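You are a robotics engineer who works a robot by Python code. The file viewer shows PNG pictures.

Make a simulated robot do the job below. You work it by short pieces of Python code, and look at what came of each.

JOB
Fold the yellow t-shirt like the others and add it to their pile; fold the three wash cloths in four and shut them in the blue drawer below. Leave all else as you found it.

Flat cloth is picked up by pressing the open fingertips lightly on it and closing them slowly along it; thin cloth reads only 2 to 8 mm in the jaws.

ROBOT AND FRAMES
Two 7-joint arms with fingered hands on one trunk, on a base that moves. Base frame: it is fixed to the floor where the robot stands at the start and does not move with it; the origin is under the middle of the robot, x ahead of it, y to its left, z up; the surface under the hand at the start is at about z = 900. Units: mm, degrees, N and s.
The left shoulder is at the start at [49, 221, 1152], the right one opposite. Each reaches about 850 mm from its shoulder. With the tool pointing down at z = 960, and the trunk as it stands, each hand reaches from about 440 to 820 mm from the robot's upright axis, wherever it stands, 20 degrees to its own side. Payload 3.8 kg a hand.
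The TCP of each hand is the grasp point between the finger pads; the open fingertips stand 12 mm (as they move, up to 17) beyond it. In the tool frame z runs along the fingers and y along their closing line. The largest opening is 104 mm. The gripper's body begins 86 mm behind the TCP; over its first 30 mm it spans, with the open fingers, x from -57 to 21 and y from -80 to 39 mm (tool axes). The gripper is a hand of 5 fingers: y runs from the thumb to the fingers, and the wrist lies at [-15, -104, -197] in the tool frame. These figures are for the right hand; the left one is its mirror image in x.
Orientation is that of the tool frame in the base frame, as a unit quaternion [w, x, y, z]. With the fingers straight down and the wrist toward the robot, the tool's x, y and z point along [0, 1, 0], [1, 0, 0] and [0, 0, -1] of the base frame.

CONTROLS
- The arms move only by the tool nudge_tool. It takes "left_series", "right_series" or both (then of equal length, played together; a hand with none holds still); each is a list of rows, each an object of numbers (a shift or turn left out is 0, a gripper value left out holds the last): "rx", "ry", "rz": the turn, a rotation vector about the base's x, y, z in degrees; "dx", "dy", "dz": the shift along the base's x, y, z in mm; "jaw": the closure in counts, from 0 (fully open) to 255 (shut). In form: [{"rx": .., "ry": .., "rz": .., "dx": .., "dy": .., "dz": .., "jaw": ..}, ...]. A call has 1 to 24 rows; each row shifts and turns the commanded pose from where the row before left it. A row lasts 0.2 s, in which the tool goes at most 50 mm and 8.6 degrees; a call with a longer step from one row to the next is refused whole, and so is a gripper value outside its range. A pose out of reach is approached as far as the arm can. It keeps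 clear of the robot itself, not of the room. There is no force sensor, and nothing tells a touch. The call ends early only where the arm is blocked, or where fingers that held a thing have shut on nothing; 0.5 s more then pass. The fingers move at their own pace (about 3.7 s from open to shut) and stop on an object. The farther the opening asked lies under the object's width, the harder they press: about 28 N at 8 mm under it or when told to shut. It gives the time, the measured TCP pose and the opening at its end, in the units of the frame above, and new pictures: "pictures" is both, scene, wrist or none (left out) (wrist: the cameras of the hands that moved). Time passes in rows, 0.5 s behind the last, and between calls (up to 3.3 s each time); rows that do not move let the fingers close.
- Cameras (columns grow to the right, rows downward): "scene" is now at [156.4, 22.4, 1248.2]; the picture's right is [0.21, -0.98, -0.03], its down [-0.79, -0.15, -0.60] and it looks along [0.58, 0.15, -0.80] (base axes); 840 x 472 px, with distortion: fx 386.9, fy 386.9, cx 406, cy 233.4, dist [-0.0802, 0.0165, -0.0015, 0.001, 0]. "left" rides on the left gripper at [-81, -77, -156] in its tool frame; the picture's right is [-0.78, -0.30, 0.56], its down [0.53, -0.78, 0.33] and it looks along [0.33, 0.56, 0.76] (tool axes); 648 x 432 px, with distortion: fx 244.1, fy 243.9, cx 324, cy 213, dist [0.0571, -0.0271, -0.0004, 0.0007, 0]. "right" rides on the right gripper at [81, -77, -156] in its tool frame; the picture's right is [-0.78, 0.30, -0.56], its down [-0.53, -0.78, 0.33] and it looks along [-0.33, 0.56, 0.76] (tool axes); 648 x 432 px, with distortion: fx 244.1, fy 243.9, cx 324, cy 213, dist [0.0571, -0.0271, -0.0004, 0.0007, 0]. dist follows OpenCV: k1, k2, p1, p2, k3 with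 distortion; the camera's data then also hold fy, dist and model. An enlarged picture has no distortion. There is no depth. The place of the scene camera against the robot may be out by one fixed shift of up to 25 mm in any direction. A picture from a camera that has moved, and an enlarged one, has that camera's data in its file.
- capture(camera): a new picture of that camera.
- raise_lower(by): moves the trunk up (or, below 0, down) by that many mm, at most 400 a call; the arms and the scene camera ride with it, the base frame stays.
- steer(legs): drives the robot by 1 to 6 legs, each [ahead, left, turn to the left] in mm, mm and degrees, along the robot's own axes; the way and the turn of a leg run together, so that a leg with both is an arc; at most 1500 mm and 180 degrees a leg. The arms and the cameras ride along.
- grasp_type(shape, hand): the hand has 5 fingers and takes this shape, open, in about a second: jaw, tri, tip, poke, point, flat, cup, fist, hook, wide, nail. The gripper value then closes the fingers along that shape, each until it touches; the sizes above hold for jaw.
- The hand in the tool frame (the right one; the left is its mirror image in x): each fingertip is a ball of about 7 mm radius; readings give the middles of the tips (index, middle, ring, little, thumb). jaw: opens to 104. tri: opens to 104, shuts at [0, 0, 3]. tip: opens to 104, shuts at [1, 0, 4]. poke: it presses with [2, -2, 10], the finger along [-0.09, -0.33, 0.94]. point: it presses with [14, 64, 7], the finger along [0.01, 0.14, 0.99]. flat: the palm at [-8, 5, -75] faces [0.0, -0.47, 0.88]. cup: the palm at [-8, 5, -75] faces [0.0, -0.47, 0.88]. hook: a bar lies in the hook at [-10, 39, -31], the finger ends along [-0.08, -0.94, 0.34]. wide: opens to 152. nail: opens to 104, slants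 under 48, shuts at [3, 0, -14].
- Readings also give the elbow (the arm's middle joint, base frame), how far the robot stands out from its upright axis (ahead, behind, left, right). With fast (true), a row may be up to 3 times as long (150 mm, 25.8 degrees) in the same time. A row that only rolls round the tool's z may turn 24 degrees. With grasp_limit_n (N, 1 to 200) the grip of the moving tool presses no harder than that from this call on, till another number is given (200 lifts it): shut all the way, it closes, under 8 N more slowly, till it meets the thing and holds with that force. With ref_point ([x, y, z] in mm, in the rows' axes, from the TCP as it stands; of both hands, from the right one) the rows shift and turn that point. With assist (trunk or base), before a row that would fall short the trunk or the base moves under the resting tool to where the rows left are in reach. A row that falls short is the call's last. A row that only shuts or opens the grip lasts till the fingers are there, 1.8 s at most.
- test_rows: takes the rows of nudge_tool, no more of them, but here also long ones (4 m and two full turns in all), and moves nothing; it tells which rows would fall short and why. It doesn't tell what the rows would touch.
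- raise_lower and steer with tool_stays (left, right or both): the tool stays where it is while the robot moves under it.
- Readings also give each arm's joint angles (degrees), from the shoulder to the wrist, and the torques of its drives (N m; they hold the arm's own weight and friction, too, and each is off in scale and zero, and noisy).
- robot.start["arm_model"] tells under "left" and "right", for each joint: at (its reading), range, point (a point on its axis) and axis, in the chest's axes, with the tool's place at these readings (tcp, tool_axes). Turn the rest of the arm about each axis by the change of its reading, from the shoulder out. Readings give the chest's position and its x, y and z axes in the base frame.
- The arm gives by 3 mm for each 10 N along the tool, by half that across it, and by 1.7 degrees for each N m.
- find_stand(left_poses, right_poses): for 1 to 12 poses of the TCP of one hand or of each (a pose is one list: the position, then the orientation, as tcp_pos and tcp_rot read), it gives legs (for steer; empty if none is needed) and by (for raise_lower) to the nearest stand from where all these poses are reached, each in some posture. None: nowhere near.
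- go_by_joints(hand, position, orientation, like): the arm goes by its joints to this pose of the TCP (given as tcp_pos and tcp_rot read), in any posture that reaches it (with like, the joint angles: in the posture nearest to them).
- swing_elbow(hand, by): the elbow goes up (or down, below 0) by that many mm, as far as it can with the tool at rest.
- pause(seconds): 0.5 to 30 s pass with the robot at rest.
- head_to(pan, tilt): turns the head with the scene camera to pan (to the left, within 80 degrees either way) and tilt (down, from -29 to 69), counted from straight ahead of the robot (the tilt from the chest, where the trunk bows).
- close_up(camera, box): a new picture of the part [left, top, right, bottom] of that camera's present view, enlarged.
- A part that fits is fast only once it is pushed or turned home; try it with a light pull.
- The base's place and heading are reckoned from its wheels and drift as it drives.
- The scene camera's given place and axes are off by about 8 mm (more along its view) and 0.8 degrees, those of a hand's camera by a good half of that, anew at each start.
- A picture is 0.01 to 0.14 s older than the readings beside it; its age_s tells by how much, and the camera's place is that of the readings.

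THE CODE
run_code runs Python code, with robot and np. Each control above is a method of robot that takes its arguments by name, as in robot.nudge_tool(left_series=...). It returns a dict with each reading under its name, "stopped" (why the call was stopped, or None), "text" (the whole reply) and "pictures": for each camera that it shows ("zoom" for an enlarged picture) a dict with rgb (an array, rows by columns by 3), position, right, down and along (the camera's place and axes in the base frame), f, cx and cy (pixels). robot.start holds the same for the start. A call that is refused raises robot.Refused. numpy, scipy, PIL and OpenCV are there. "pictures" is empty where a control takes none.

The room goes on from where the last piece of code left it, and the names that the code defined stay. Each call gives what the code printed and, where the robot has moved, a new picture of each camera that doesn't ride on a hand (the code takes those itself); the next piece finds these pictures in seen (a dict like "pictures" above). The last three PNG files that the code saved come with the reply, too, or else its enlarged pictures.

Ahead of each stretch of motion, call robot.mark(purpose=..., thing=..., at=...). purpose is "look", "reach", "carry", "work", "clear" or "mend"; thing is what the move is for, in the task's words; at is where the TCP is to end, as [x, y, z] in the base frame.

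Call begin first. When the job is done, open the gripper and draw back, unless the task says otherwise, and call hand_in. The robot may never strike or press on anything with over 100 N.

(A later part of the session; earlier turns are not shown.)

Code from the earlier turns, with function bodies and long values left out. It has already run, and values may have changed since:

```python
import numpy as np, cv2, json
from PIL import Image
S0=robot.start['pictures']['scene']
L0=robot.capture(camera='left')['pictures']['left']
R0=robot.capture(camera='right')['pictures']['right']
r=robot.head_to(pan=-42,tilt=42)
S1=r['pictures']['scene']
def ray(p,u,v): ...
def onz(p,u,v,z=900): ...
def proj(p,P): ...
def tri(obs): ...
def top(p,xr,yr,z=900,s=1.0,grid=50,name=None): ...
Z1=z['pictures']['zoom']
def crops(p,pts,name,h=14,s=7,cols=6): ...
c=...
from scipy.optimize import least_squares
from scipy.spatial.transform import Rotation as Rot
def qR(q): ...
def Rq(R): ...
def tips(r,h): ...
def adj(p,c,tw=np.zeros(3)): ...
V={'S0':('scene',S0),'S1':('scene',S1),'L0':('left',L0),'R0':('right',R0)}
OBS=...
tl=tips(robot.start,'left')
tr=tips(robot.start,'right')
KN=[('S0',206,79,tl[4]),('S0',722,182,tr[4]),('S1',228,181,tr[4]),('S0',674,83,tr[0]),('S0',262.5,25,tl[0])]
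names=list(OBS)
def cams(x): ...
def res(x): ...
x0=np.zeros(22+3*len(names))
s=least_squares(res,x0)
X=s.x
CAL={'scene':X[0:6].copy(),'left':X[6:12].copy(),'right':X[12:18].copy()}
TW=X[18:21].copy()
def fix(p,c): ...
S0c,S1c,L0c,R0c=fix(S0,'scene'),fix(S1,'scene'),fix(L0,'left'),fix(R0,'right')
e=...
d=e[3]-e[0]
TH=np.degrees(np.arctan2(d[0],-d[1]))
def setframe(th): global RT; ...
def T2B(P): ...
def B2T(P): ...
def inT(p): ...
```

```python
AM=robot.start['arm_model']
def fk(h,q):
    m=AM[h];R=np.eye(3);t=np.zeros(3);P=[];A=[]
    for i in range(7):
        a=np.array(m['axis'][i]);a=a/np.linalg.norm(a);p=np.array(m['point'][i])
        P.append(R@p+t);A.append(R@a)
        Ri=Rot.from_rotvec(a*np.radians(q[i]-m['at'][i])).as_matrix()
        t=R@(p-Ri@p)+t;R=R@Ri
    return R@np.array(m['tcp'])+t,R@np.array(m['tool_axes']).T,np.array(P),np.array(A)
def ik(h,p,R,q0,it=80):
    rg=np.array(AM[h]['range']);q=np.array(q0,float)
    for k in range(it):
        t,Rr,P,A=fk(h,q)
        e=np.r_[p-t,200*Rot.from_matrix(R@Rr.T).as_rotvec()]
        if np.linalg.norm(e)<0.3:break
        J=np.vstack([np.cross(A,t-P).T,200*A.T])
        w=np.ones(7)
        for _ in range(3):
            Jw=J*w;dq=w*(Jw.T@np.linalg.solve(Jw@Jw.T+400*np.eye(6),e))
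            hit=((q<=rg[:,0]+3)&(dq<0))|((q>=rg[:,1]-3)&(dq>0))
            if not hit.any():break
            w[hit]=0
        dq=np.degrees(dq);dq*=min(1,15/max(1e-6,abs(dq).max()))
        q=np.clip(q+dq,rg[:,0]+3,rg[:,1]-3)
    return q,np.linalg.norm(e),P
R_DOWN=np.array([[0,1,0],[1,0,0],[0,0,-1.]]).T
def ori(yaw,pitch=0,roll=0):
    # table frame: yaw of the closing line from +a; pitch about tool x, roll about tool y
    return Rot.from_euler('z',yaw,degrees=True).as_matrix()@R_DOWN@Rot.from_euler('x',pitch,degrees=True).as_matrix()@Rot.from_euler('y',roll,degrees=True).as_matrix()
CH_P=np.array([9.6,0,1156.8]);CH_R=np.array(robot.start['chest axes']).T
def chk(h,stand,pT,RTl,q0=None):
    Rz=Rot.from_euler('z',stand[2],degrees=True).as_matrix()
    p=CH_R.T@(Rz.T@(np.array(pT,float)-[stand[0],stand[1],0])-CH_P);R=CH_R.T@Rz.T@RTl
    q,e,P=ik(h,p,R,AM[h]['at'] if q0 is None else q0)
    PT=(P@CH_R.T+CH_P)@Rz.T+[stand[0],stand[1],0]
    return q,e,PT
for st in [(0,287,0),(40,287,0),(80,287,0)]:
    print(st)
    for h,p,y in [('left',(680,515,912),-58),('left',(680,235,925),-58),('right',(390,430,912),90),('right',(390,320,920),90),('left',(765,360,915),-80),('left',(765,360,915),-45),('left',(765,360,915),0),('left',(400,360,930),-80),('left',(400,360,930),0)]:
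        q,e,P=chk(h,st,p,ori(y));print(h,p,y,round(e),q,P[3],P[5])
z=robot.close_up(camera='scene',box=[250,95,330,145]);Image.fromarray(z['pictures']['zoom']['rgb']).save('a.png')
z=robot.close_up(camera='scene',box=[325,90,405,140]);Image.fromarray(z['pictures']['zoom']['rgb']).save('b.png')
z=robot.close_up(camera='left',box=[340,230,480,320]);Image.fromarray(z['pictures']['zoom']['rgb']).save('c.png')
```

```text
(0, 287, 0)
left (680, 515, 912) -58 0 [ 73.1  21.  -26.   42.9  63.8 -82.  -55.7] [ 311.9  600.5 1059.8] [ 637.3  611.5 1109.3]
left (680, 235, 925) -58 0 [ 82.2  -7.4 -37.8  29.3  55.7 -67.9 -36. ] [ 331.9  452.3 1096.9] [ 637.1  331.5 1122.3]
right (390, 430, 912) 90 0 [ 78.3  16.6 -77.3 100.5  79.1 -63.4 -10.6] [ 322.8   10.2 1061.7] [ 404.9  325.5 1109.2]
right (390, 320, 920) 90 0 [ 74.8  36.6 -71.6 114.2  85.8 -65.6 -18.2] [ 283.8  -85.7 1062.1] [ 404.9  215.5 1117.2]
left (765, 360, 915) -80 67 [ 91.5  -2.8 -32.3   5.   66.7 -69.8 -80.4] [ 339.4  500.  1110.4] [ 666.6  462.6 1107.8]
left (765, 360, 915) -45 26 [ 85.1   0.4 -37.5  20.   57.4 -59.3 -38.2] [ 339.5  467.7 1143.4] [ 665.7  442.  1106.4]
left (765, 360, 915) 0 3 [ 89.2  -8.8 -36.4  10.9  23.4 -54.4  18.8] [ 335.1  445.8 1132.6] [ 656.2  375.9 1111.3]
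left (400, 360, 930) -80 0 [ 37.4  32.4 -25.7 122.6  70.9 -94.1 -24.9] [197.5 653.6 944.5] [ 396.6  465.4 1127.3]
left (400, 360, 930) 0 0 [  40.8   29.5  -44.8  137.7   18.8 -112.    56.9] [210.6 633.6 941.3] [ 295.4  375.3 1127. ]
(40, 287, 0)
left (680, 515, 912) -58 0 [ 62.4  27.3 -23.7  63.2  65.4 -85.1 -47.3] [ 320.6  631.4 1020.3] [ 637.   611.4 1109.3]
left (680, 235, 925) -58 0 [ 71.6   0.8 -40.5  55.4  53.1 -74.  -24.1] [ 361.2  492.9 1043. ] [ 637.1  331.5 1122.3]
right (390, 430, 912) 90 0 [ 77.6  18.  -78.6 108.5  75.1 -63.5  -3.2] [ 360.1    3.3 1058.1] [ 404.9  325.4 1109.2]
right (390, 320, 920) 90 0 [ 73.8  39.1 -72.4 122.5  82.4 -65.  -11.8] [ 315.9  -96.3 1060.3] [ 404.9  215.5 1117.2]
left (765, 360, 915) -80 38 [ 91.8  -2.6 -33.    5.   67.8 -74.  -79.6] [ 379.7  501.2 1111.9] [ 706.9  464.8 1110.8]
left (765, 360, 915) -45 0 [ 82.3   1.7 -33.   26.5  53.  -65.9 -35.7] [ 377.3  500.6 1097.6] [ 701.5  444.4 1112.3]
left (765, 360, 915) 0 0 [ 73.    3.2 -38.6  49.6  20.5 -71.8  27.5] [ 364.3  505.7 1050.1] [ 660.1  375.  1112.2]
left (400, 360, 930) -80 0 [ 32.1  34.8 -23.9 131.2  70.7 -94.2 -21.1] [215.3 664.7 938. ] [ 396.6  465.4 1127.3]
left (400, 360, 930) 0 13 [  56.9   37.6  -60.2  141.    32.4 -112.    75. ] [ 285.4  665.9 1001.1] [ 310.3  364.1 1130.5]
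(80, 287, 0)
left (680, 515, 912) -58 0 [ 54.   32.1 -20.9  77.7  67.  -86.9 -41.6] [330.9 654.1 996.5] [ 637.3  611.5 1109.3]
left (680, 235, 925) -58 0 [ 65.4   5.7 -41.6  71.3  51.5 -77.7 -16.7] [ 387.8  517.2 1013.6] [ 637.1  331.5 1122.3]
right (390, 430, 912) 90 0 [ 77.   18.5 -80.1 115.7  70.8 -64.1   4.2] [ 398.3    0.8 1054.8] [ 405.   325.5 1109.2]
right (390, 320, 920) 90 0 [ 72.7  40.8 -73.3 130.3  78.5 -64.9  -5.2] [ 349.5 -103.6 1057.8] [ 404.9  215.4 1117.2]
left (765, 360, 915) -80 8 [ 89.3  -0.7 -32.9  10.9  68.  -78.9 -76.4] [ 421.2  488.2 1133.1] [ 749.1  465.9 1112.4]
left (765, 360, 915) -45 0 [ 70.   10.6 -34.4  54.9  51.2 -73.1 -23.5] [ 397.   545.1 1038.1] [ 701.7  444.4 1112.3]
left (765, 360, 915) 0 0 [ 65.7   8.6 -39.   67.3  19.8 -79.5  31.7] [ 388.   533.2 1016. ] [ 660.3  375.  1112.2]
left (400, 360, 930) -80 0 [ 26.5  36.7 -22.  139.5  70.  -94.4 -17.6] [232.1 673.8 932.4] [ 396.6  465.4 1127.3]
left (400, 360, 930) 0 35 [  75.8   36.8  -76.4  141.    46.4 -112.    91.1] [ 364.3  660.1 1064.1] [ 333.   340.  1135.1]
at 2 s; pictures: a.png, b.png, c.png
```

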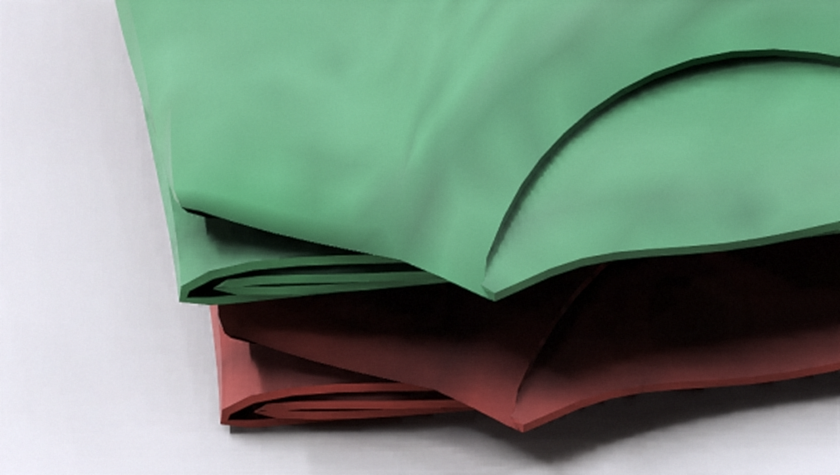

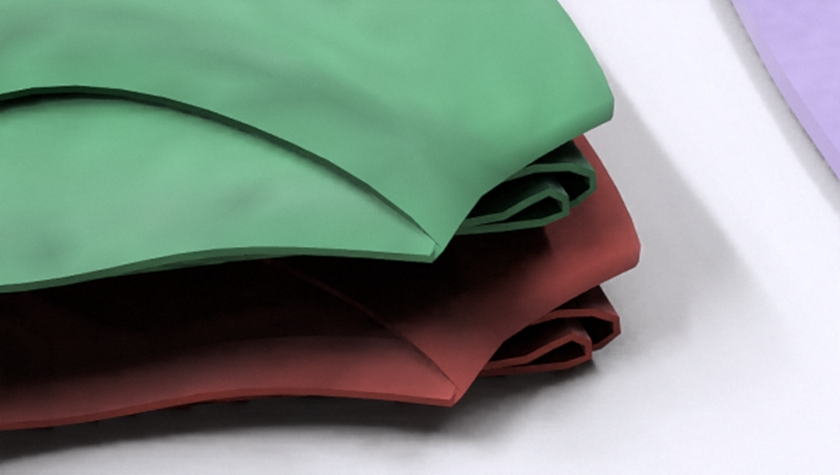

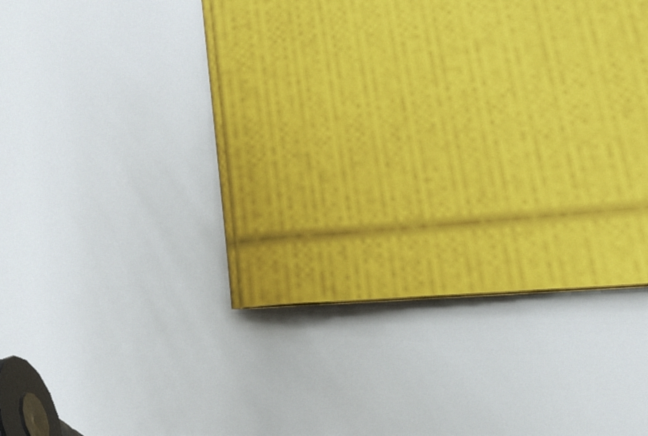

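```python
Z1c=inT(fix(Z1,'scene'))
pts={'red hemL':(223,431),'red colL':(352,434),'red colR':(620,405),'red hemR':(690,371),'red shR':(698,343),'gr hemL':(205,378),'gr colL':(336,377),'gr colR':(612,344),'gr hemR':(679,313),'gr shR':(687,282),'gr shL':(203,335),'gr farL':(141,102),'gr farR':(538,71)}
for k,(u,v) in pts.items():
    print(k,[onz(Z1c,u,v,z)[:2] for z in (903,915,925,935,945)])
S0t,S1t,L0t,R0t=map(inT,(S0c,S1c,L0c,R0c))
crops(S0,[(326,263),(404,308),(314,283),(385,327),(528,403),(562,369),(258,240),(222,180)],'a.png',h=20,s=6,cols=4)
crops(L0,[(592,382),(610,408),(640,412)],'b.png',h=40,s=4,cols=3)
z=robot.close_up(camera='right',box=[340,205,440,272]);Image.fromarray(z['pictures']['zoom']['rgb']).save('c.png');ZR=inT(fix(z['pictures']['zoom'],'right'))
```

```text
red hemL [array([655.6, -36.1]), array([637.7, -35.8]), array([622.8, -35.6]), array([608. , -35.3]), array([593.1, -35.1])]
red colL [array([643.5, -79.4]), array([626. , -77.5]), array([611.5, -76. ]), array([597. , -74.4]), array([582.5, -72.9])]
red colR [array([ 639.3, -178.9]), array([ 622. , -173.4]), array([ 607.6, -168.9]), array([ 593.2, -164.3]), array([ 578.8, -159.7])]
red hemR [array([ 655.5, -212.5]), array([ 637.6, -205.8]), array([ 622.7, -200.2]), array([ 607.8, -194.6]), array([ 592.9, -189. ])]
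red shR [array([ 674. , -222.2]), array([ 655.5, -215.1]), array([ 640. , -209.2]), array([ 624.5, -203.4]), array([ 609.1, -197.5])]
gr hemL [array([690.7, -34.2]), array([671.6, -34. ]), array([655.6, -33.8]), array([639.7, -33.7]), array([623.7, -33.5])]
gr colL [array([681. , -80.3]), array([662.2, -78.4]), array([646.5, -76.9]), array([630.9, -75.3]), array([615.2, -73.7])]
gr colR [array([ 680.7, -188.3]), array([ 661.9, -182.5]), array([ 646.2, -177.6]), array([ 630.6, -172.7]), array([ 614.9, -167.9])]
gr hemR [array([ 697.2, -221.9]), array([ 677.8, -214.9]), array([ 661.7, -209. ]), array([ 645.5, -203.1]), array([ 629.4, -197.2])]
gr shR [array([ 720. , -233.1]), array([ 699.8, -225.6]), array([ 682.9, -219.4]), array([ 666.1, -213.2]), array([ 649.2, -207. ])]
gr shL [array([720.3, -37.1]), array([700.1, -36.8]), array([683.2, -36.5]), array([666.3, -36.3]), array([649.5, -36. ])]
gr farL [array([925.8, -34.4]), array([898.1, -34.2]), array([875., -34.]), array([851.9, -33.9]), array([828.7, -33.7])]
gr farR [array([ 931.7, -225.2]), array([ 903.7, -218. ]), array([ 880.4, -212. ]), array([ 857.1, -206. ]), array([ 833.8, -200.1])]
at 2 s; pictures: a.png, b.png, c.png
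```

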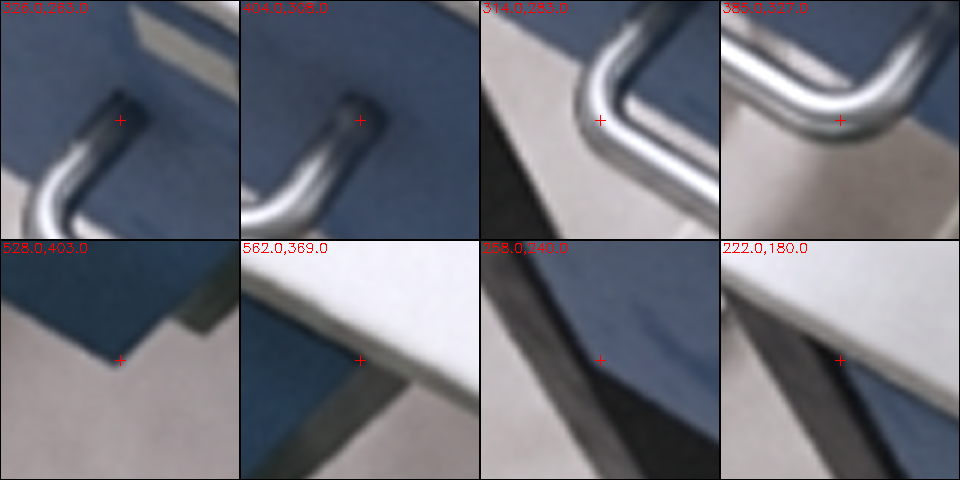

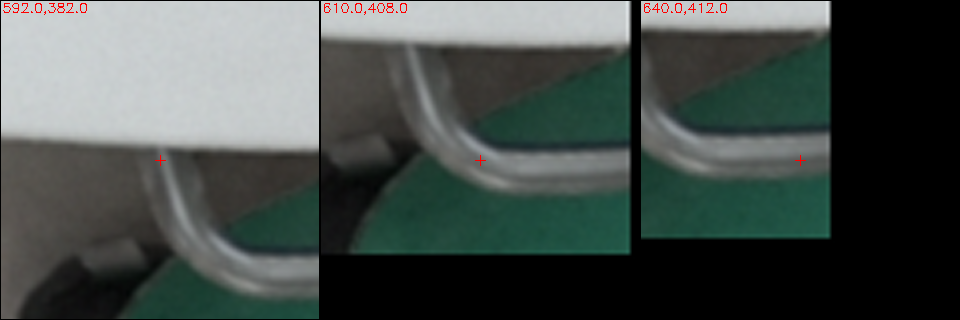

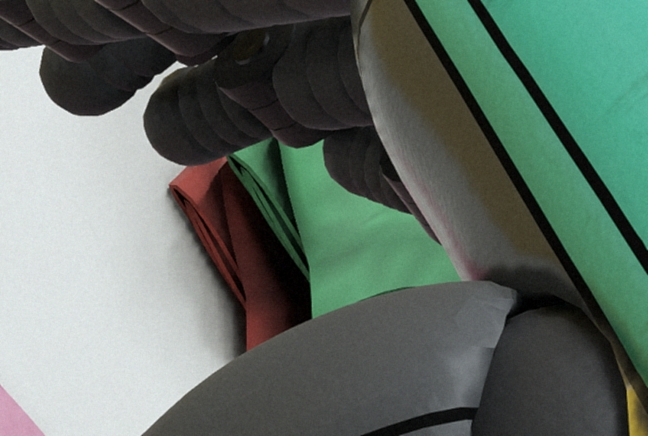

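```python
print(tri([(S0t,314,283),(L0t,606,405)]), [onz(S0t,*p,0) for p in [(0,471),(200,471),(98,254),(333,365)]])
def leg(r,goal):
    x,y,hd=r['robot x, y, heading']
    g=T2B([goal[0],goal[1],0])+OFF;th=goal[2]+TH-hd
    d=Rot.from_euler('z',-hd-th/2,degrees=True).apply(g-[x,y,0])
    k=1 if abs(th)<1e-3 else np.radians(th/2)/np.sin(np.radians(th/2))
    return [float(d[0]*k),float(d[1]*k),float(th)]
OFF=np.zeros(3)
def T2B(P): return np.asarray(P,float)@RT.T
def toB(P): return T2B(P)+OFF
def toT(P): return B2T(np.asarray(P,float)-OFF)
def inT(p):
    q=dict(p)
    for k in('right','down','along'): q[k]=B2T(p[k])
    q['position']=toT(p['position'])
    return q
def fix(p,c,r=None):
    if c!='scene': return adj(p,CAL[c])
    hd=(r or LAST)['robot x, y, heading'][2]
    return adj(p,CAL[c],Rot.from_euler('z',hd,degrees=True).apply(TW))
LAST=r
l=leg(robot.start,(50,287,0));print(l)
robot.mark(purpose='reach',thing='yellow t-shirt',at=toB([680,515,960]).tolist())
robot.head_to(pan=0,tilt=42)
LAST=r=robot.steer(legs=[l]);print(r['text'])
x,y,hd=r['robot x, y, heading'];print(toT([x,y,0]),hd-TH)
S2=r['pictures']['scene'];S2t=inT(fix(S2,'scene'))
top(S2t,(200,950),(-300,650),z=903,name='t0.png',s=1.2);
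```

```text
(array([272.2, 297.7, 830.5]), [1.5, 1.5]) [array([-488., 1148.,    0.]), array([-125.4,  641.9,    0. ]), array([ 132.8, 1615.1,    0. ]), array([327.8, 516.2,   0. ])]
[103.08842957617182, 274.3746439485666, -21.702626844478417]
t: 5.8
left_tcp_pos: [746.5, 329.0, 1018.5]
left_tcp_rot: [0.003, 0.822, 0.569, -0.002]
left_gripper_width: 103.7
left_shape: jaw
left_fingertips: [[-5.7, 57.7, 2.5], [10.5, 58.6, 3.4], [27.9, 60.1, 0.3], [43.1, 57.2, -19.8], [0.3, -58.9, 1.2]]
left_joint angles: [44.5, 41.8, -8.8, 114.6, 42.6, -102.0, 23.3]
left_joint torques: [11.42, 5.13, 5.59, 3.82, -0.2, 0.83, 0.12]
left_elbow: [490.0, 558.9, 992.1]
right_tcp_pos: [517.5, -51.2, 1037.9]
right_tcp_rot: [0.001, 0.823, 0.568, 0.002]
right_gripper_width: 103.7
right_shape: jaw
right_fingertips: [[5.9, 58.4, 3.1], [-11.0, 58.8, 3.6], [-28.5, 59.1, -0.7], [-43.5, 56.6, -19.4], [-0.5, -59.2, 2.0]]
right_joint angles: [84.5, 57.3, -59.7, 132.0, 61.8, -95.8, 66.4]
right_joint torques: [14.56, -1.52, 4.79, 0.3, -0.36, 0.36, -0.26]
right_elbow: [206.0, -258.8, 1125.1]
trunk travel left (down, up): [-229.0, 227.0]
robot x, y, heading: [151.3, 245.8, -20.7]
stands out: [600.0, 380.0, 490.0, 520.0]
chest position: [162.1, 241.5, 1157.0]
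chest axes: [[0.9271, -0.3495, -0.1356], [0.3528, 0.9357, 0.0005], [0.1267, -0.0483, 0.9908]]
head pan, tilt: [-0.1, 42.0]
[ 50.7 284.2   0. ] 0.8026268444784179
at 6 s; pictures: scene, t0.png
```

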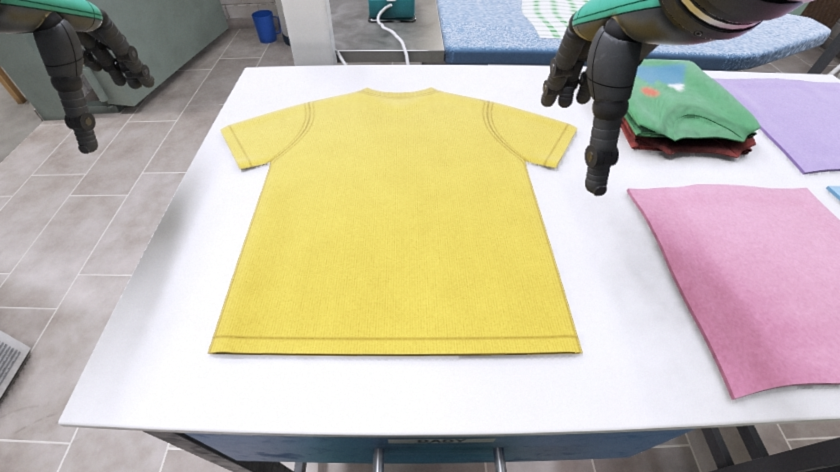

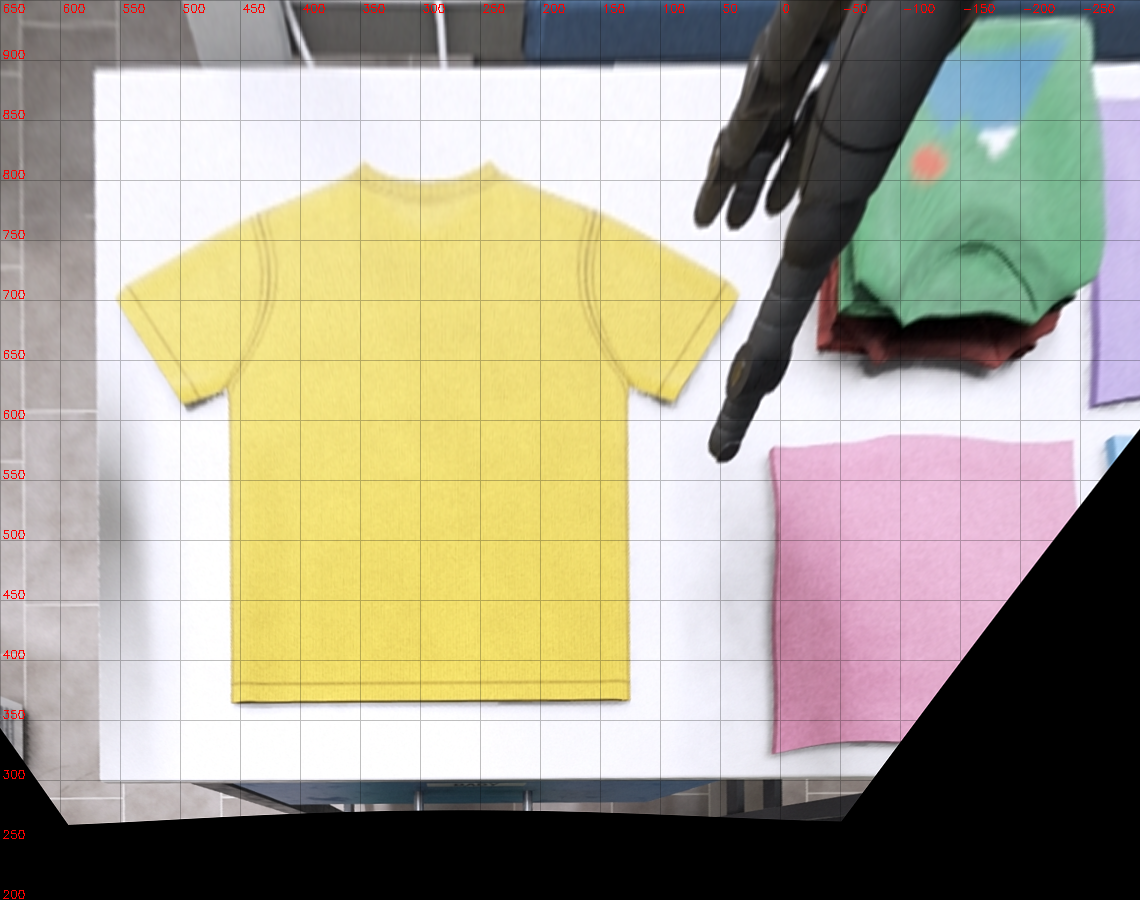

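```python
from scipy.interpolate import PchipInterpolator as PI
HS=('left','right')
def pose6(r,h):
    R=RT.T@qR(r[h+'_tcp_rot'])
    M=R@R_DOWN.T   # = Rz(yaw) Ry(pitch) Rx(roll)
    y,p,ro=Rot.from_matrix(M).as_euler('ZYX',degrees=True)
    return np.r_[toT(r[h+'_tcp_pos']),y,p,ro]
CMD={h:np.r_[pose6(LAST,h),0] for h in HS};print(CMD)
def mkrows(h,wps,start=None):
    s=CMD[h] if start is None else start
    ts=[0]+[w[0] for w in wps];P=[s]
    for w in wps:
        v=np.array([P[-1][i] if (i>=len(w[1]) or w[1][i] is None) else w[1][i] for i in range(7)],float);P.append(v)
    P=np.array(P);n=ts[-1]
    f=PI([-1]+ts+[n+1],np.vstack([P[0],P,P[-1]])[:,:6])
    Q=f(np.arange(n+1));J=np.interp(np.arange(n+1),ts,P[:,6]);rows=[]
    for i in range(n):
        d=T2B(Q[i+1,:3]-Q[i,:3]);rv=T2B(Rot.from_matrix(ori(*Q[i+1,3:])@ori(*Q[i,3:]).T).as_rotvec(degrees=True))
        row=dict(dx=d[0],dy=d[1],dz=d[2],rx=rv[0],ry=rv[1],rz=rv[2]);row={k:round(float(v),3) for k,v in row.items()}
        if abs(J[i+1]-J[i])>1e-6: row['jaw']=int(round(J[i+1]))
        rows.append(row)
    return rows,P[-1],Q
def rep(r):
    for h in HS:
        print(h,pose6(r,h),'cmd',CMD[h],'w',r[h+'_gripper_width'],'tipz',tips(r,h)[:,2]-7)
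        print('    q',r[h+'_joint angles'],'tq',r[h+'_joint torques'],'elb',toT(r[h+'_elbow']))
    print('t',r['t'],'stopped',r['stopped'],'chest',toT(r['chest position']))
PIC={}
def mv(left=None,right=None,test=False,pics='both',quiet=False,**kw):
    global LAST
    a={};e={}
    for h,w in(('left',left),('right',right)):
        if w is not None: a[h+'_series'],e[h],_=mkrows(h,w)
    n=max(len(v) for v in a.values())
    for k,v in a.items():
        while len(v)<n: v.append(dict(dx=0))
    if test:
        for k,v in a.items(): print(k,'max step',max(np.linalg.norm([x.get(c,0) for c in('dx','dy','dz')]) for x in v),max(np.linalg.norm([x.get(c,0) for c in('rx','ry','rz')]) for x in v))
        print(robot.test_rows(**a)['text']);return
    if pics: a['pictures']=pics
    r=robot.nudge_tool(**a,**kw);LAST=r
    CMD.update(e)
    for c,p in r['pictures'].items(): PIC[c]=inT(fix(p,c))
    if not quiet or r['stopped']: rep(r)
    if r['stopped']: print(r['text'])
    return r
def cap(c):
    PIC[c]=inT(fix(robot.capture(camera=c)['pictures'][c],c));return PIC[c]
def zoomat(c,P,half,name=None):
    p=cap(c);u,v=proj(p,P);H,W=p['rgb'].shape[:2];hv=half*H/W
    u=min(max(u,half),W-half);v=min(max(v,hv),H-hv)
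    z=robot.close_up(camera=c,box=[int(u-half),int(v-hv),int(u+half),int(v+hv)])['pictures']['zoom']
    if name: Image.fromarray(z['rgb']).save(name)
    return inT(fix(z,c))
def wr(name='w.png'):
    Image.fromarray(np.hstack([cap('left')['rgb'],cap('right')['rgb']])).save(name)
def mark(p,t,at): robot.mark(purpose=p,thing=t,at=[float(x) for x in toB(at[:3])])
LW=[(16,[676,513,938,-62,0,0,182])]
RW=[(10,[410,370,990,60,0,0,115]),(16,[390,437,938,90,0,0,182])]
mv(LW,RW,test=True)
mv(LW+[(20,[676,400,1020,-85,10,8]),(24,[676,262,930,-105,20,15])],RW+[(20,[390,380,950,90,-10,0]),(24,[390,342,925,90,-25,0])],test=True)
```

```text
{'left': array([ 574. ,  579.7, 1018.5,    0.9,   -0.2,   -0.4,    0. ]), 'right': array([ 500.2,  142. , 1037.9,    0.7,   -0.2,    0.1,    0. ])}
left_series max step 13.62603478639329 5.865126170850888
right_series max step 33.8982001292104 7.900079240108925
every row is in reach
left fingertips at the last pose, as now bent (base frame): [[818.0, 171.0, 935.0], [835.0, 172.0, 934.0], [852.0, 173.0, 938.0], [867.0, 178.0, 957.0], [811.0, 288.0, 936.0]]
right fingertips at the last pose, as now bent (base frame): [[539.0, 320.0, 935.0], [555.0, 315.0, 934.0], [571.0, 309.0, 938.0], [584.0, 301.0, 957.0], [502.0, 209.0, 936.0]]
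left_series max step 55.01888512138355 8.144430796562764
right_series max step 33.8982001292104 7.900079240108925
every row is in reach
left fingertips at the last pose, as now bent (base frame): [[690.0, -43.0, 906.0], [702.0, -55.0, 909.0], [712.0, -67.0, 916.0], [717.0, -77.0, 938.0], [759.0, 41.0, 948.0]]
right fingertips at the last pose, as now bent (base frame): [[503.0, 228.0, 947.0], [519.0, 223.0, 946.0], [534.0, 215.0, 950.0], [544.0, 201.0, 966.0], [469.0, 127.0, 898.0]]
at 6 s; pictures: scene
```

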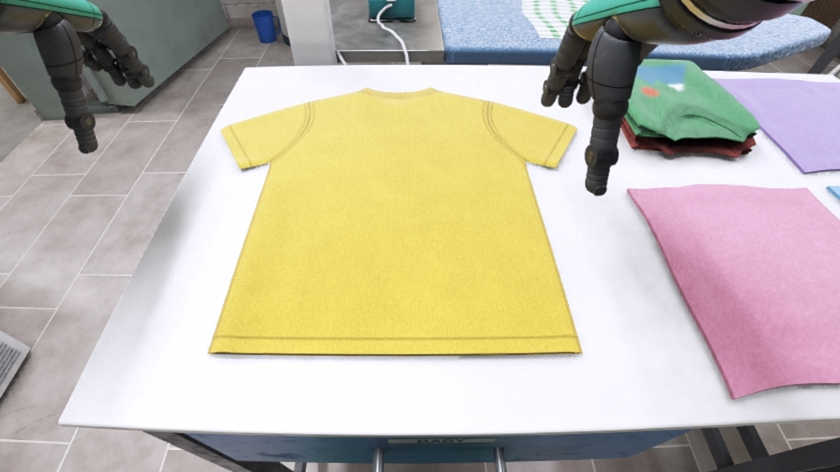

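```python
mark('reach','yellow t-shirt',[676,513,915])
r=mv(LW,RW);print(r['left_fingertips'],r['right_fingertips'])
wr()
zoomat('scene',[390,437,910],70,'a.png');zoomat('scene',[676,513,915],60,'b.png');
```

```text
left [676.4 513.6 937.7 -61.7   0.4  -0.2] cmd [676. 513. 938. -62.   0.   0. 182.] w 28.9 tipz [926.5 926.6 930.4 942.9 927.5]
    q [63.4, 26.9, -22.3, 66.0, 66.2, -90.6, -48.2] tq [16.54, 1.16, 4.42, 5.48, 0.52, 0.7, 0.17] elb [ 331.7  631.6 1025. ]
right [390.2 437.5 937.6  90.1  -0.1   0.2] cmd [390. 437. 938.  90.   0.   0. 182.] w 29.4 tipz [926.8 926.2 930.1 942.  928.3]
    q [78.0, 16.5, -75.5, 110.5, 74.6, -67.3, 0.6] tq [16.76, -2.8, 5.3, 3.55, 0.14, 0.71, -0.21] elb [ 379.6   12.9 1061. ]
t 9.5 stopped None chest [  62.6  284.5 1157.2]
[[-5.2, 19.8, 4.1], [11.2, 23.5, 3.9], [26.8, 23.8, 0.1], [43.1, 24.9, -12.5], [0.0, -20.3, 3.3]] [[6.4, 21.2, 3.9], [-11.1, 23.0, 4.4], [-26.6, 22.8, 0.4], [-43.5, 24.3, -11.6], [-0.3, -21.5, 2.3]]
at 10 s; pictures: scene, w.png, a.png, b.png
```

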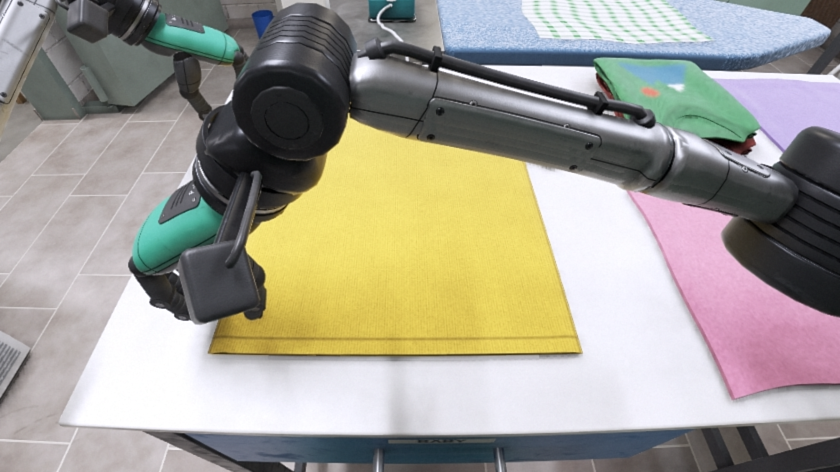

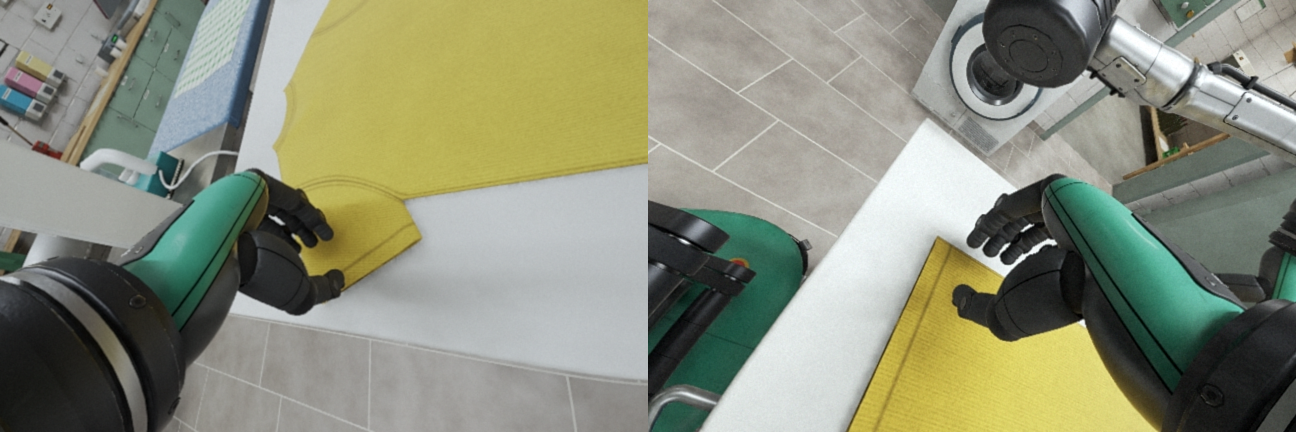

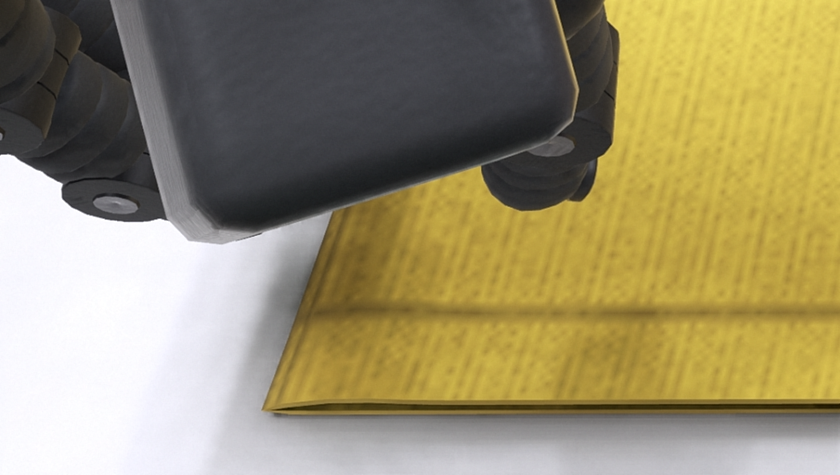

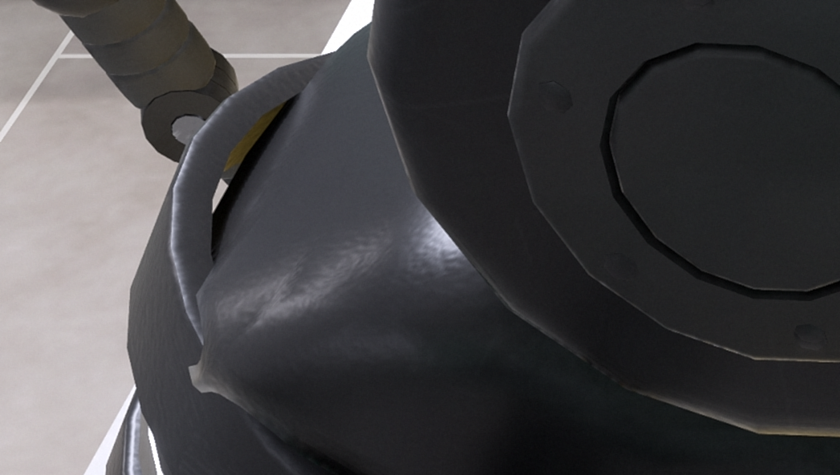

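```python
Lp,Rp=PIC['left'],PIC['right']
print(tri([(S2t,208,352),(Rp,937-648,236)]),tri([(S2t,58,423),(Rp,927-648,118)]),tri([(S2t,241,169),(Lp,421,239)]),tri([(S2t,271,163),(Lp,403,200)]))
print(onz(Rp,289,236,903),onz(Lp,421,239,903),onz(Lp,403,200,903))
def toptips(c,cen,hw=80,s=3.5,z=903):
    p=cap(c);im=top(p,(cen[0]-hw,cen[0]+hw),(cen[1]-hw,cen[1]+hw),z=z,s=s,grid=20)
    for t in toT(tips(LAST,c)):
        cv2.circle(im,(int((cen[1]+hw-t[1])*s),int((cen[0]+hw-t[0])*s)),int(7*s),(0,0,255),1)
    return im
Image.fromarray(np.hstack([toptips('left',(660,510)),toptips('right',(400,440))])).save('a.png')
```

```text
(array([363. , 455.6, 908.1]), [1.1, 1.1]) (array([300.6, 569.3, 900.2]), [0.7, 0.7]) (array([609.7, 493.6, 906.2]), [0.8, 0.8]) (array([623.7, 457.8, 904.3]), [1.0, 1.0])
[364.2 459.2 903. ] [611.  492.1 903. ] [624.9 456.4 903. ]
at 10 s; pictures: a.png
```

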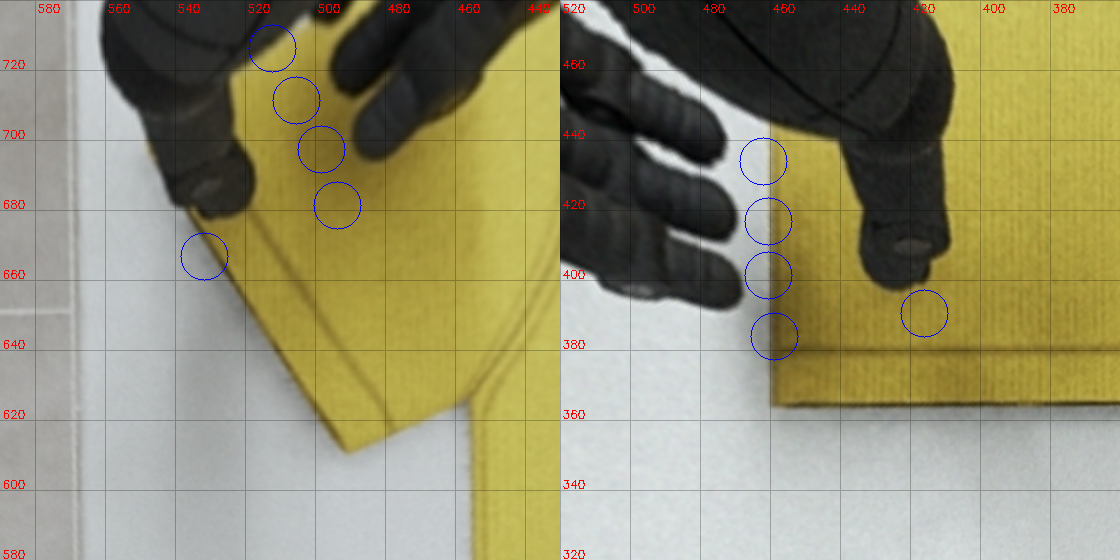

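```python
r=mv([(4,[678,510,915])],[(4,[390,435,915])],pics=None)
r=mv([(1,[678,510,911])],[(1,[390,435,911])],pics=None)
print(r['left_fingertips'],r['right_fingertips'])
zoomat('left',[678,510,905],55,'a.png');zoomat('right',[390,435,905],55,'b.png');
```

```text
left [678.3 510.2 914.7 -61.8   0.4  -0.2] cmd [678. 510. 915. -62.   0.   0. 182.] w 29.7 tipz [904.1 903.5 907.4 919.9 905. ]
    q [61.7, 26.3, -22.7, 65.0, 65.7, -88.3, -49.6] tq [15.64, 2.41, 4.85, 6.39, 0.69, 0.58, 0.15] elb [ 328.3  629.3 1016.9]
right [390.  435.7 914.7  90.1  -0.1   0.1] cmd [390. 435. 915.  90.   0.   0. 182.] w 29.7 tipz [903.5 903.3 907.3 919.2 904.7]
    q [75.8, 17.3, -77.2, 110.4, 72.4, -65.4, -0.3] tq [16.8, -3.56, 4.86, 2.99, 0.23, 0.63, -0.27] elb [ 374.7    9.1 1050.9]
t 10.7 stopped None chest [  62.5  284.6 1157.2]
left [678.6 510.  913.2 -61.7   0.2   0. ] cmd [678. 510. 911. -62.   0.   0. 182.] w 30.0 tipz [902.6 902.1 906.  918.6 903.5]
    q [61.5, 26.3, -22.6, 64.8, 65.6, -87.9, -50.0] tq [13.44, 1.69, 3.78, 5.25, 0.44, 0.18, 0.11] elb [ 328.3  629.1 1015.8]
right [389.8 435.8 914.1  89.9   0.    0. ] cmd [390. 435. 911.  90.   0.   0. 182.] w 30.0 tipz [902.9 902.7 906.7 918.7 904.1]
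    q [75.7, 17.2, -77.3, 110.3, 72.2, -65.3, -0.3] tq [15.19, -3.29, 3.25, 2.58, 0.07, 0.25, -0.32] elb [ 374.5    9.1 1050.1]
t 11.4 stopped None chest [  61.7  284.2 1157.5]
[[-6.0, 21.7, 3.5], [10.5, 21.8, 4.0], [26.8, 23.8, 0.1], [43.1, 24.9, -12.5], [-0.4, -23.2, 2.8]] [[5.7, 22.9, 4.2], [-11.1, 23.0, 4.4], [-26.6, 22.8, 0.4], [-43.5, 24.3, -11.6], [-0.1, -23.2, 3.0]]
at 11 s; pictures: scene, a.png, b.png
```

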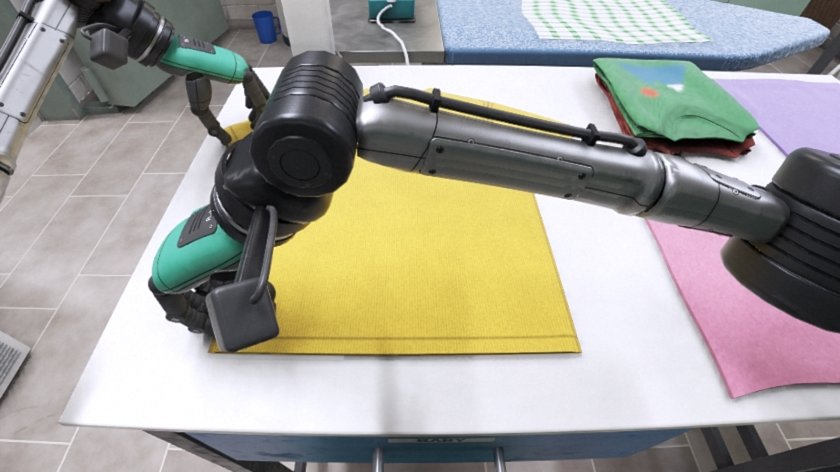

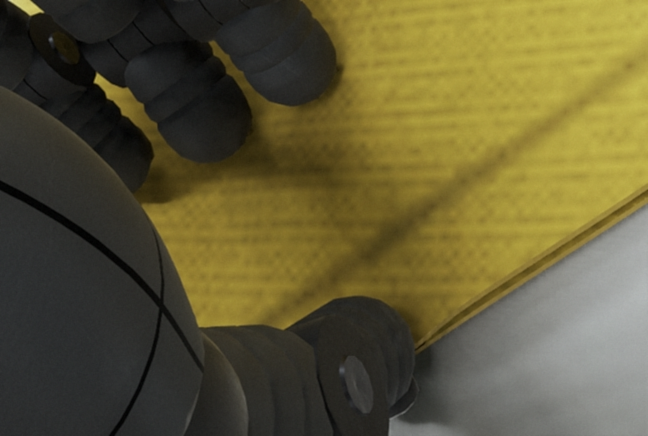

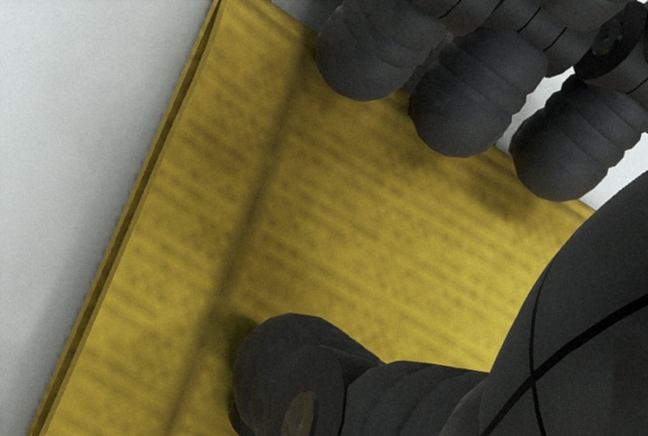

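```python
r=mv([(4,[682.5,501.5,911,None,None,None,222]),(5,[683.5,499.5,911,None,None,None,255]),(8,[])],[(4,[390,425.5,911,None,None,None,222]),(5,[390,423,911,None,None,None,255]),(8,[])],pics=None)
print(r['left_fingertips'],r['right_fingertips'])
zoomat('left',[683,500,908],65,'a.png');zoomat('right',[390,423,908],65,'b.png');
```

```text
left [683.4 499.6 913.2 -62.1   0.1   0.1] cmd [683.5 499.5 911.  -62.    0.    0.  255. ] w 5.7 tipz [902.  904.1 905.4 918.6 906.6]
    q [62.6, 24.8, -23.4, 63.1, 65.1, -87.4, -50.1] tq [13.47, 1.74, 3.14, 4.68, 0.35, 0.18, 0.05] elb [ 333.4  621.3 1018.9]
right [388.2 423.9 913.6  89.9  -0.5   0.1] cmd [390. 423. 911.  90.   0.   0. 255.] w 6.2 tipz [902.9 903.9 905.7 918.3 907.4]
    q [75.1, 19.7, -76.9, 112.4, 72.7, -65.0, -1.0] tq [15.47, -1.98, 3.23, 1.77, -0.11, -0.17, -0.38] elb [ 371.    -3.3 1048. ]
t 13.5 stopped None chest [  61.3  284.2 1157.4]
[[-7.8, 12.0, 4.2], [10.7, 7.7, 2.1], [27.1, 6.0, 0.8], [43.3, 8.8, -12.3], [-2.0, 0.3, -0.4]] [[0.1, 12.7, 3.8], [-11.3, 9.2, 2.8], [-27.3, 5.6, 0.9], [-42.6, 8.4, -11.7], [-2.7, 0.0, -0.8]]
at 15 s; pictures: scene, a.png, b.png
```

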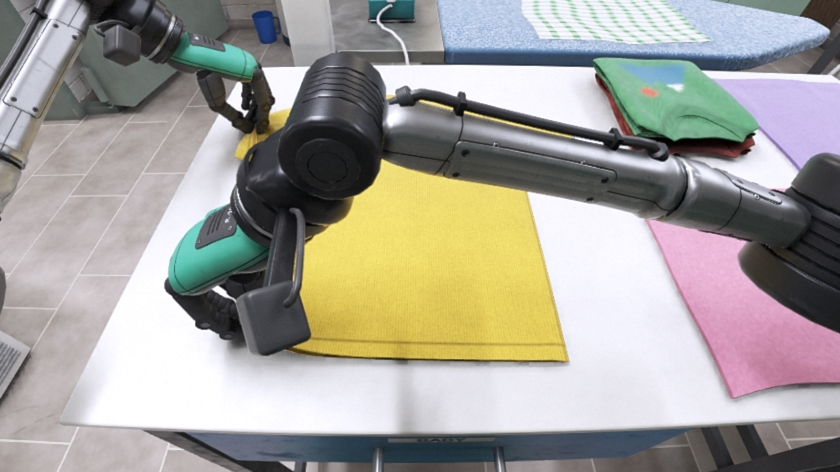

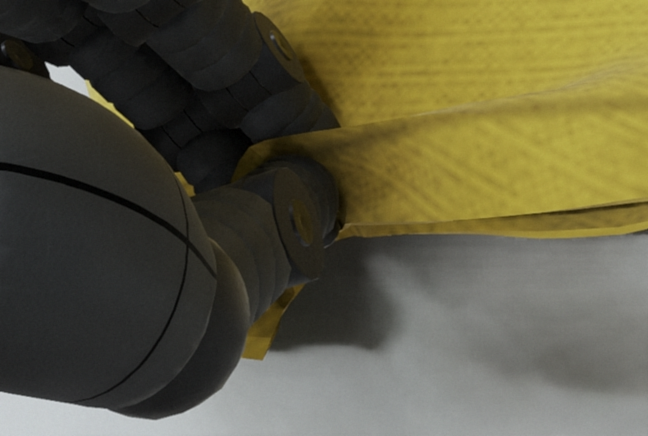

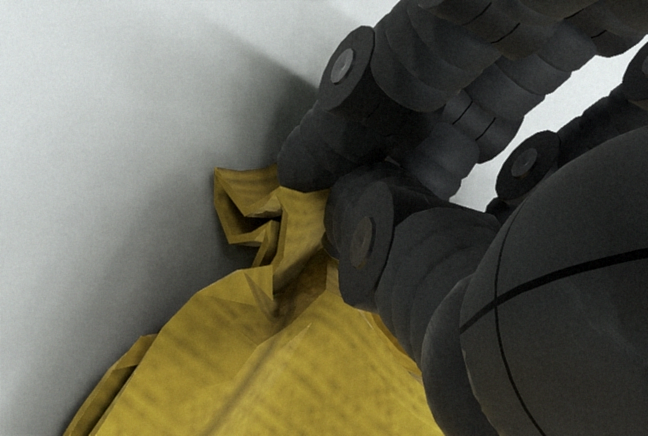

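```python
top(cap('scene'),(280,900),(0,600),z=903,name='t0.png',s=1.4);wr()
Image.fromarray(np.hstack([toptips('left',(640,440),hw=200,s=1.6),toptips('right',(440,340),hw=200,s=1.6)])).save('a.png')
```

```text
at 15 s; pictures: t0.png, w.png, a.png
```

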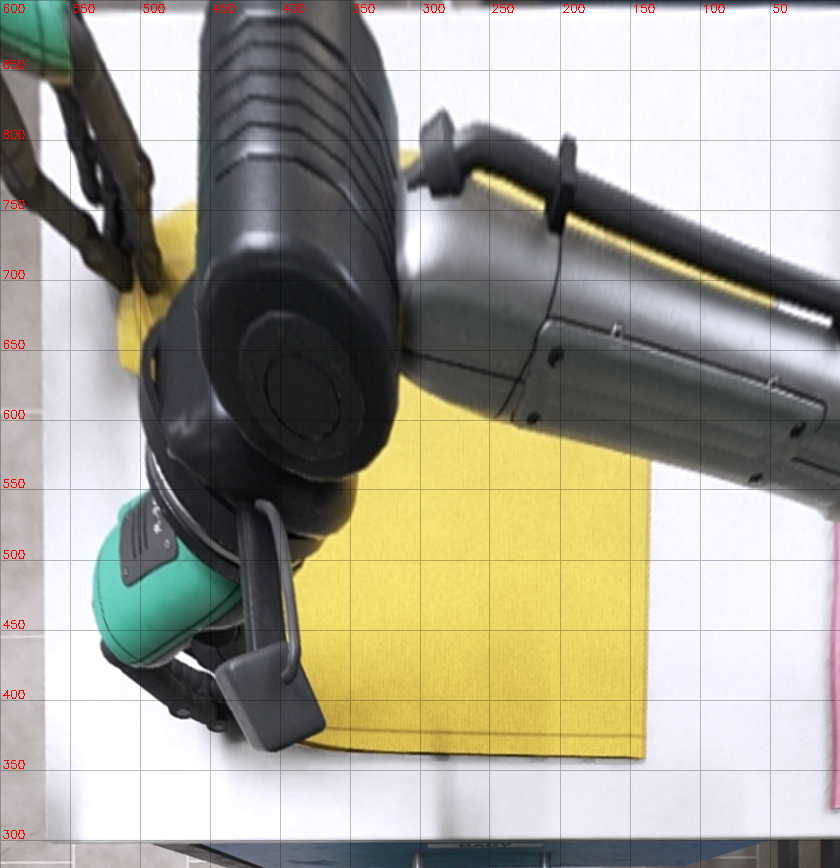

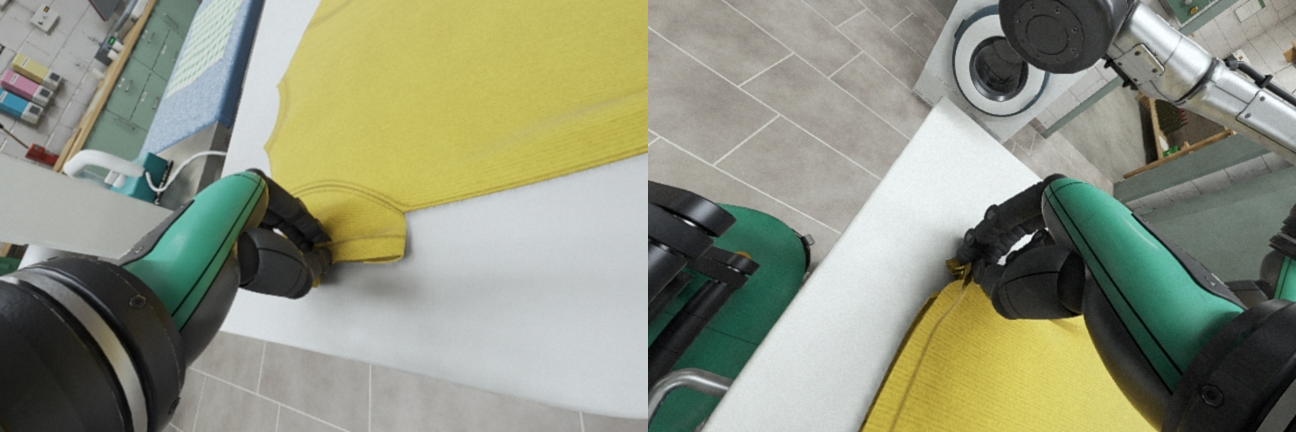

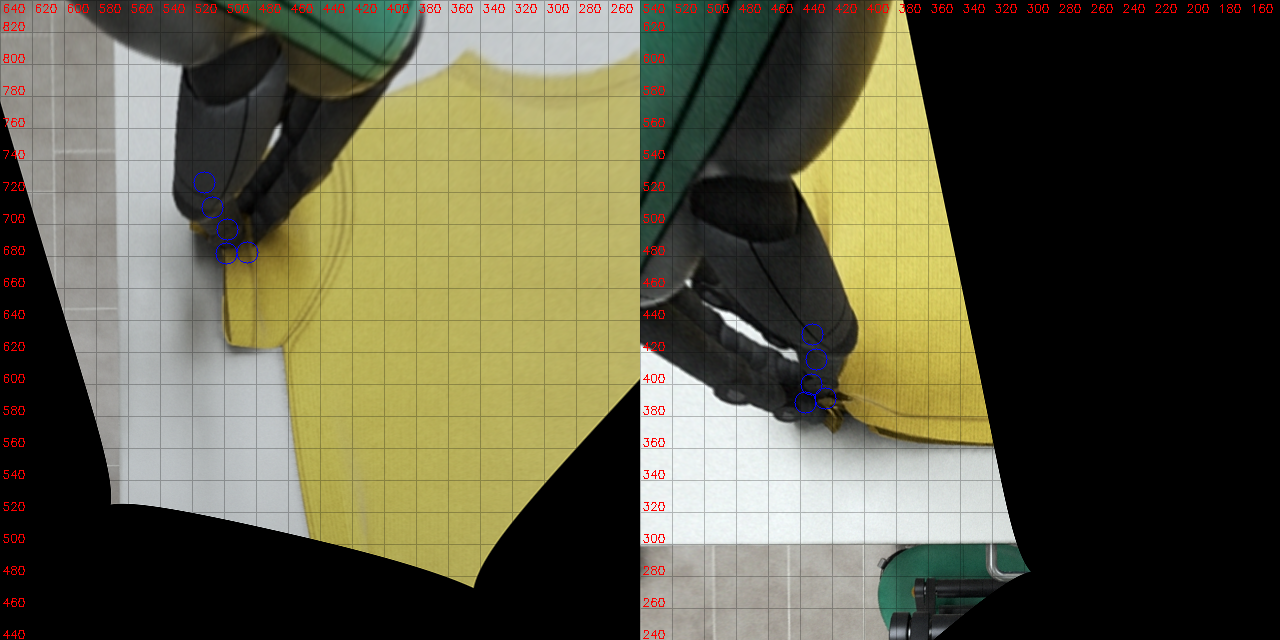

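```python
mark('work','yellow t-shirt',[683,278,930])
LW=[(3,[683,482,958,-68,3,2]),(7,[683,400,998,-82,8,7]),(11,[683,312,968,-96,13,10]),(14,[683,280,932,-100,15,10])]
RW=[(3,[388,417,934,90,-4,0]),(7,[387,388,950,90,-12,0]),(11,[387,360,942,90,-21,0]),(14,[387,349,929,90,-25,0])]
r=mv(LW,RW,pics=None)
top(cap('scene'),(280,900),(0,600),z=903,name='t0.png',s=1.4);wr()
```

```text
left [682.9 280.2 931.9 -99.9  15.    9.8] cmd [ 683.  280.  932. -100.   15.   10.  255.] w 3.0 tipz [917.1 922.4 927.6 941.8 925.4]
    q [81.4, -1.9, -45.8, 42.3, 62.3, -88.4, -71.6] tq [17.08, -1.44, 4.54, 5.95, 0.5, 0.51, 0.11] elb [ 384.2  479.1 1089.2]
right [387.7 349.2 928.5  90.1 -25.   -0.2] cmd [387. 349. 929.  90. -25.   0. 255.] w 1.4 tipz [920.6 922.3 922.1 935.1 925.2]
    q [57.4, 48.0, -65.9, 127.8, 87.9, -40.9, -26.2] tq [14.42, -1.58, 4.03, 4.23, 0.42, 0.75, -0.18] elb [ 280.1 -132.6 1021.2]
t 18.0 stopped None chest [  62.7  284.6 1157. ]
at 18 s; pictures: scene, t0.png, w.png
```

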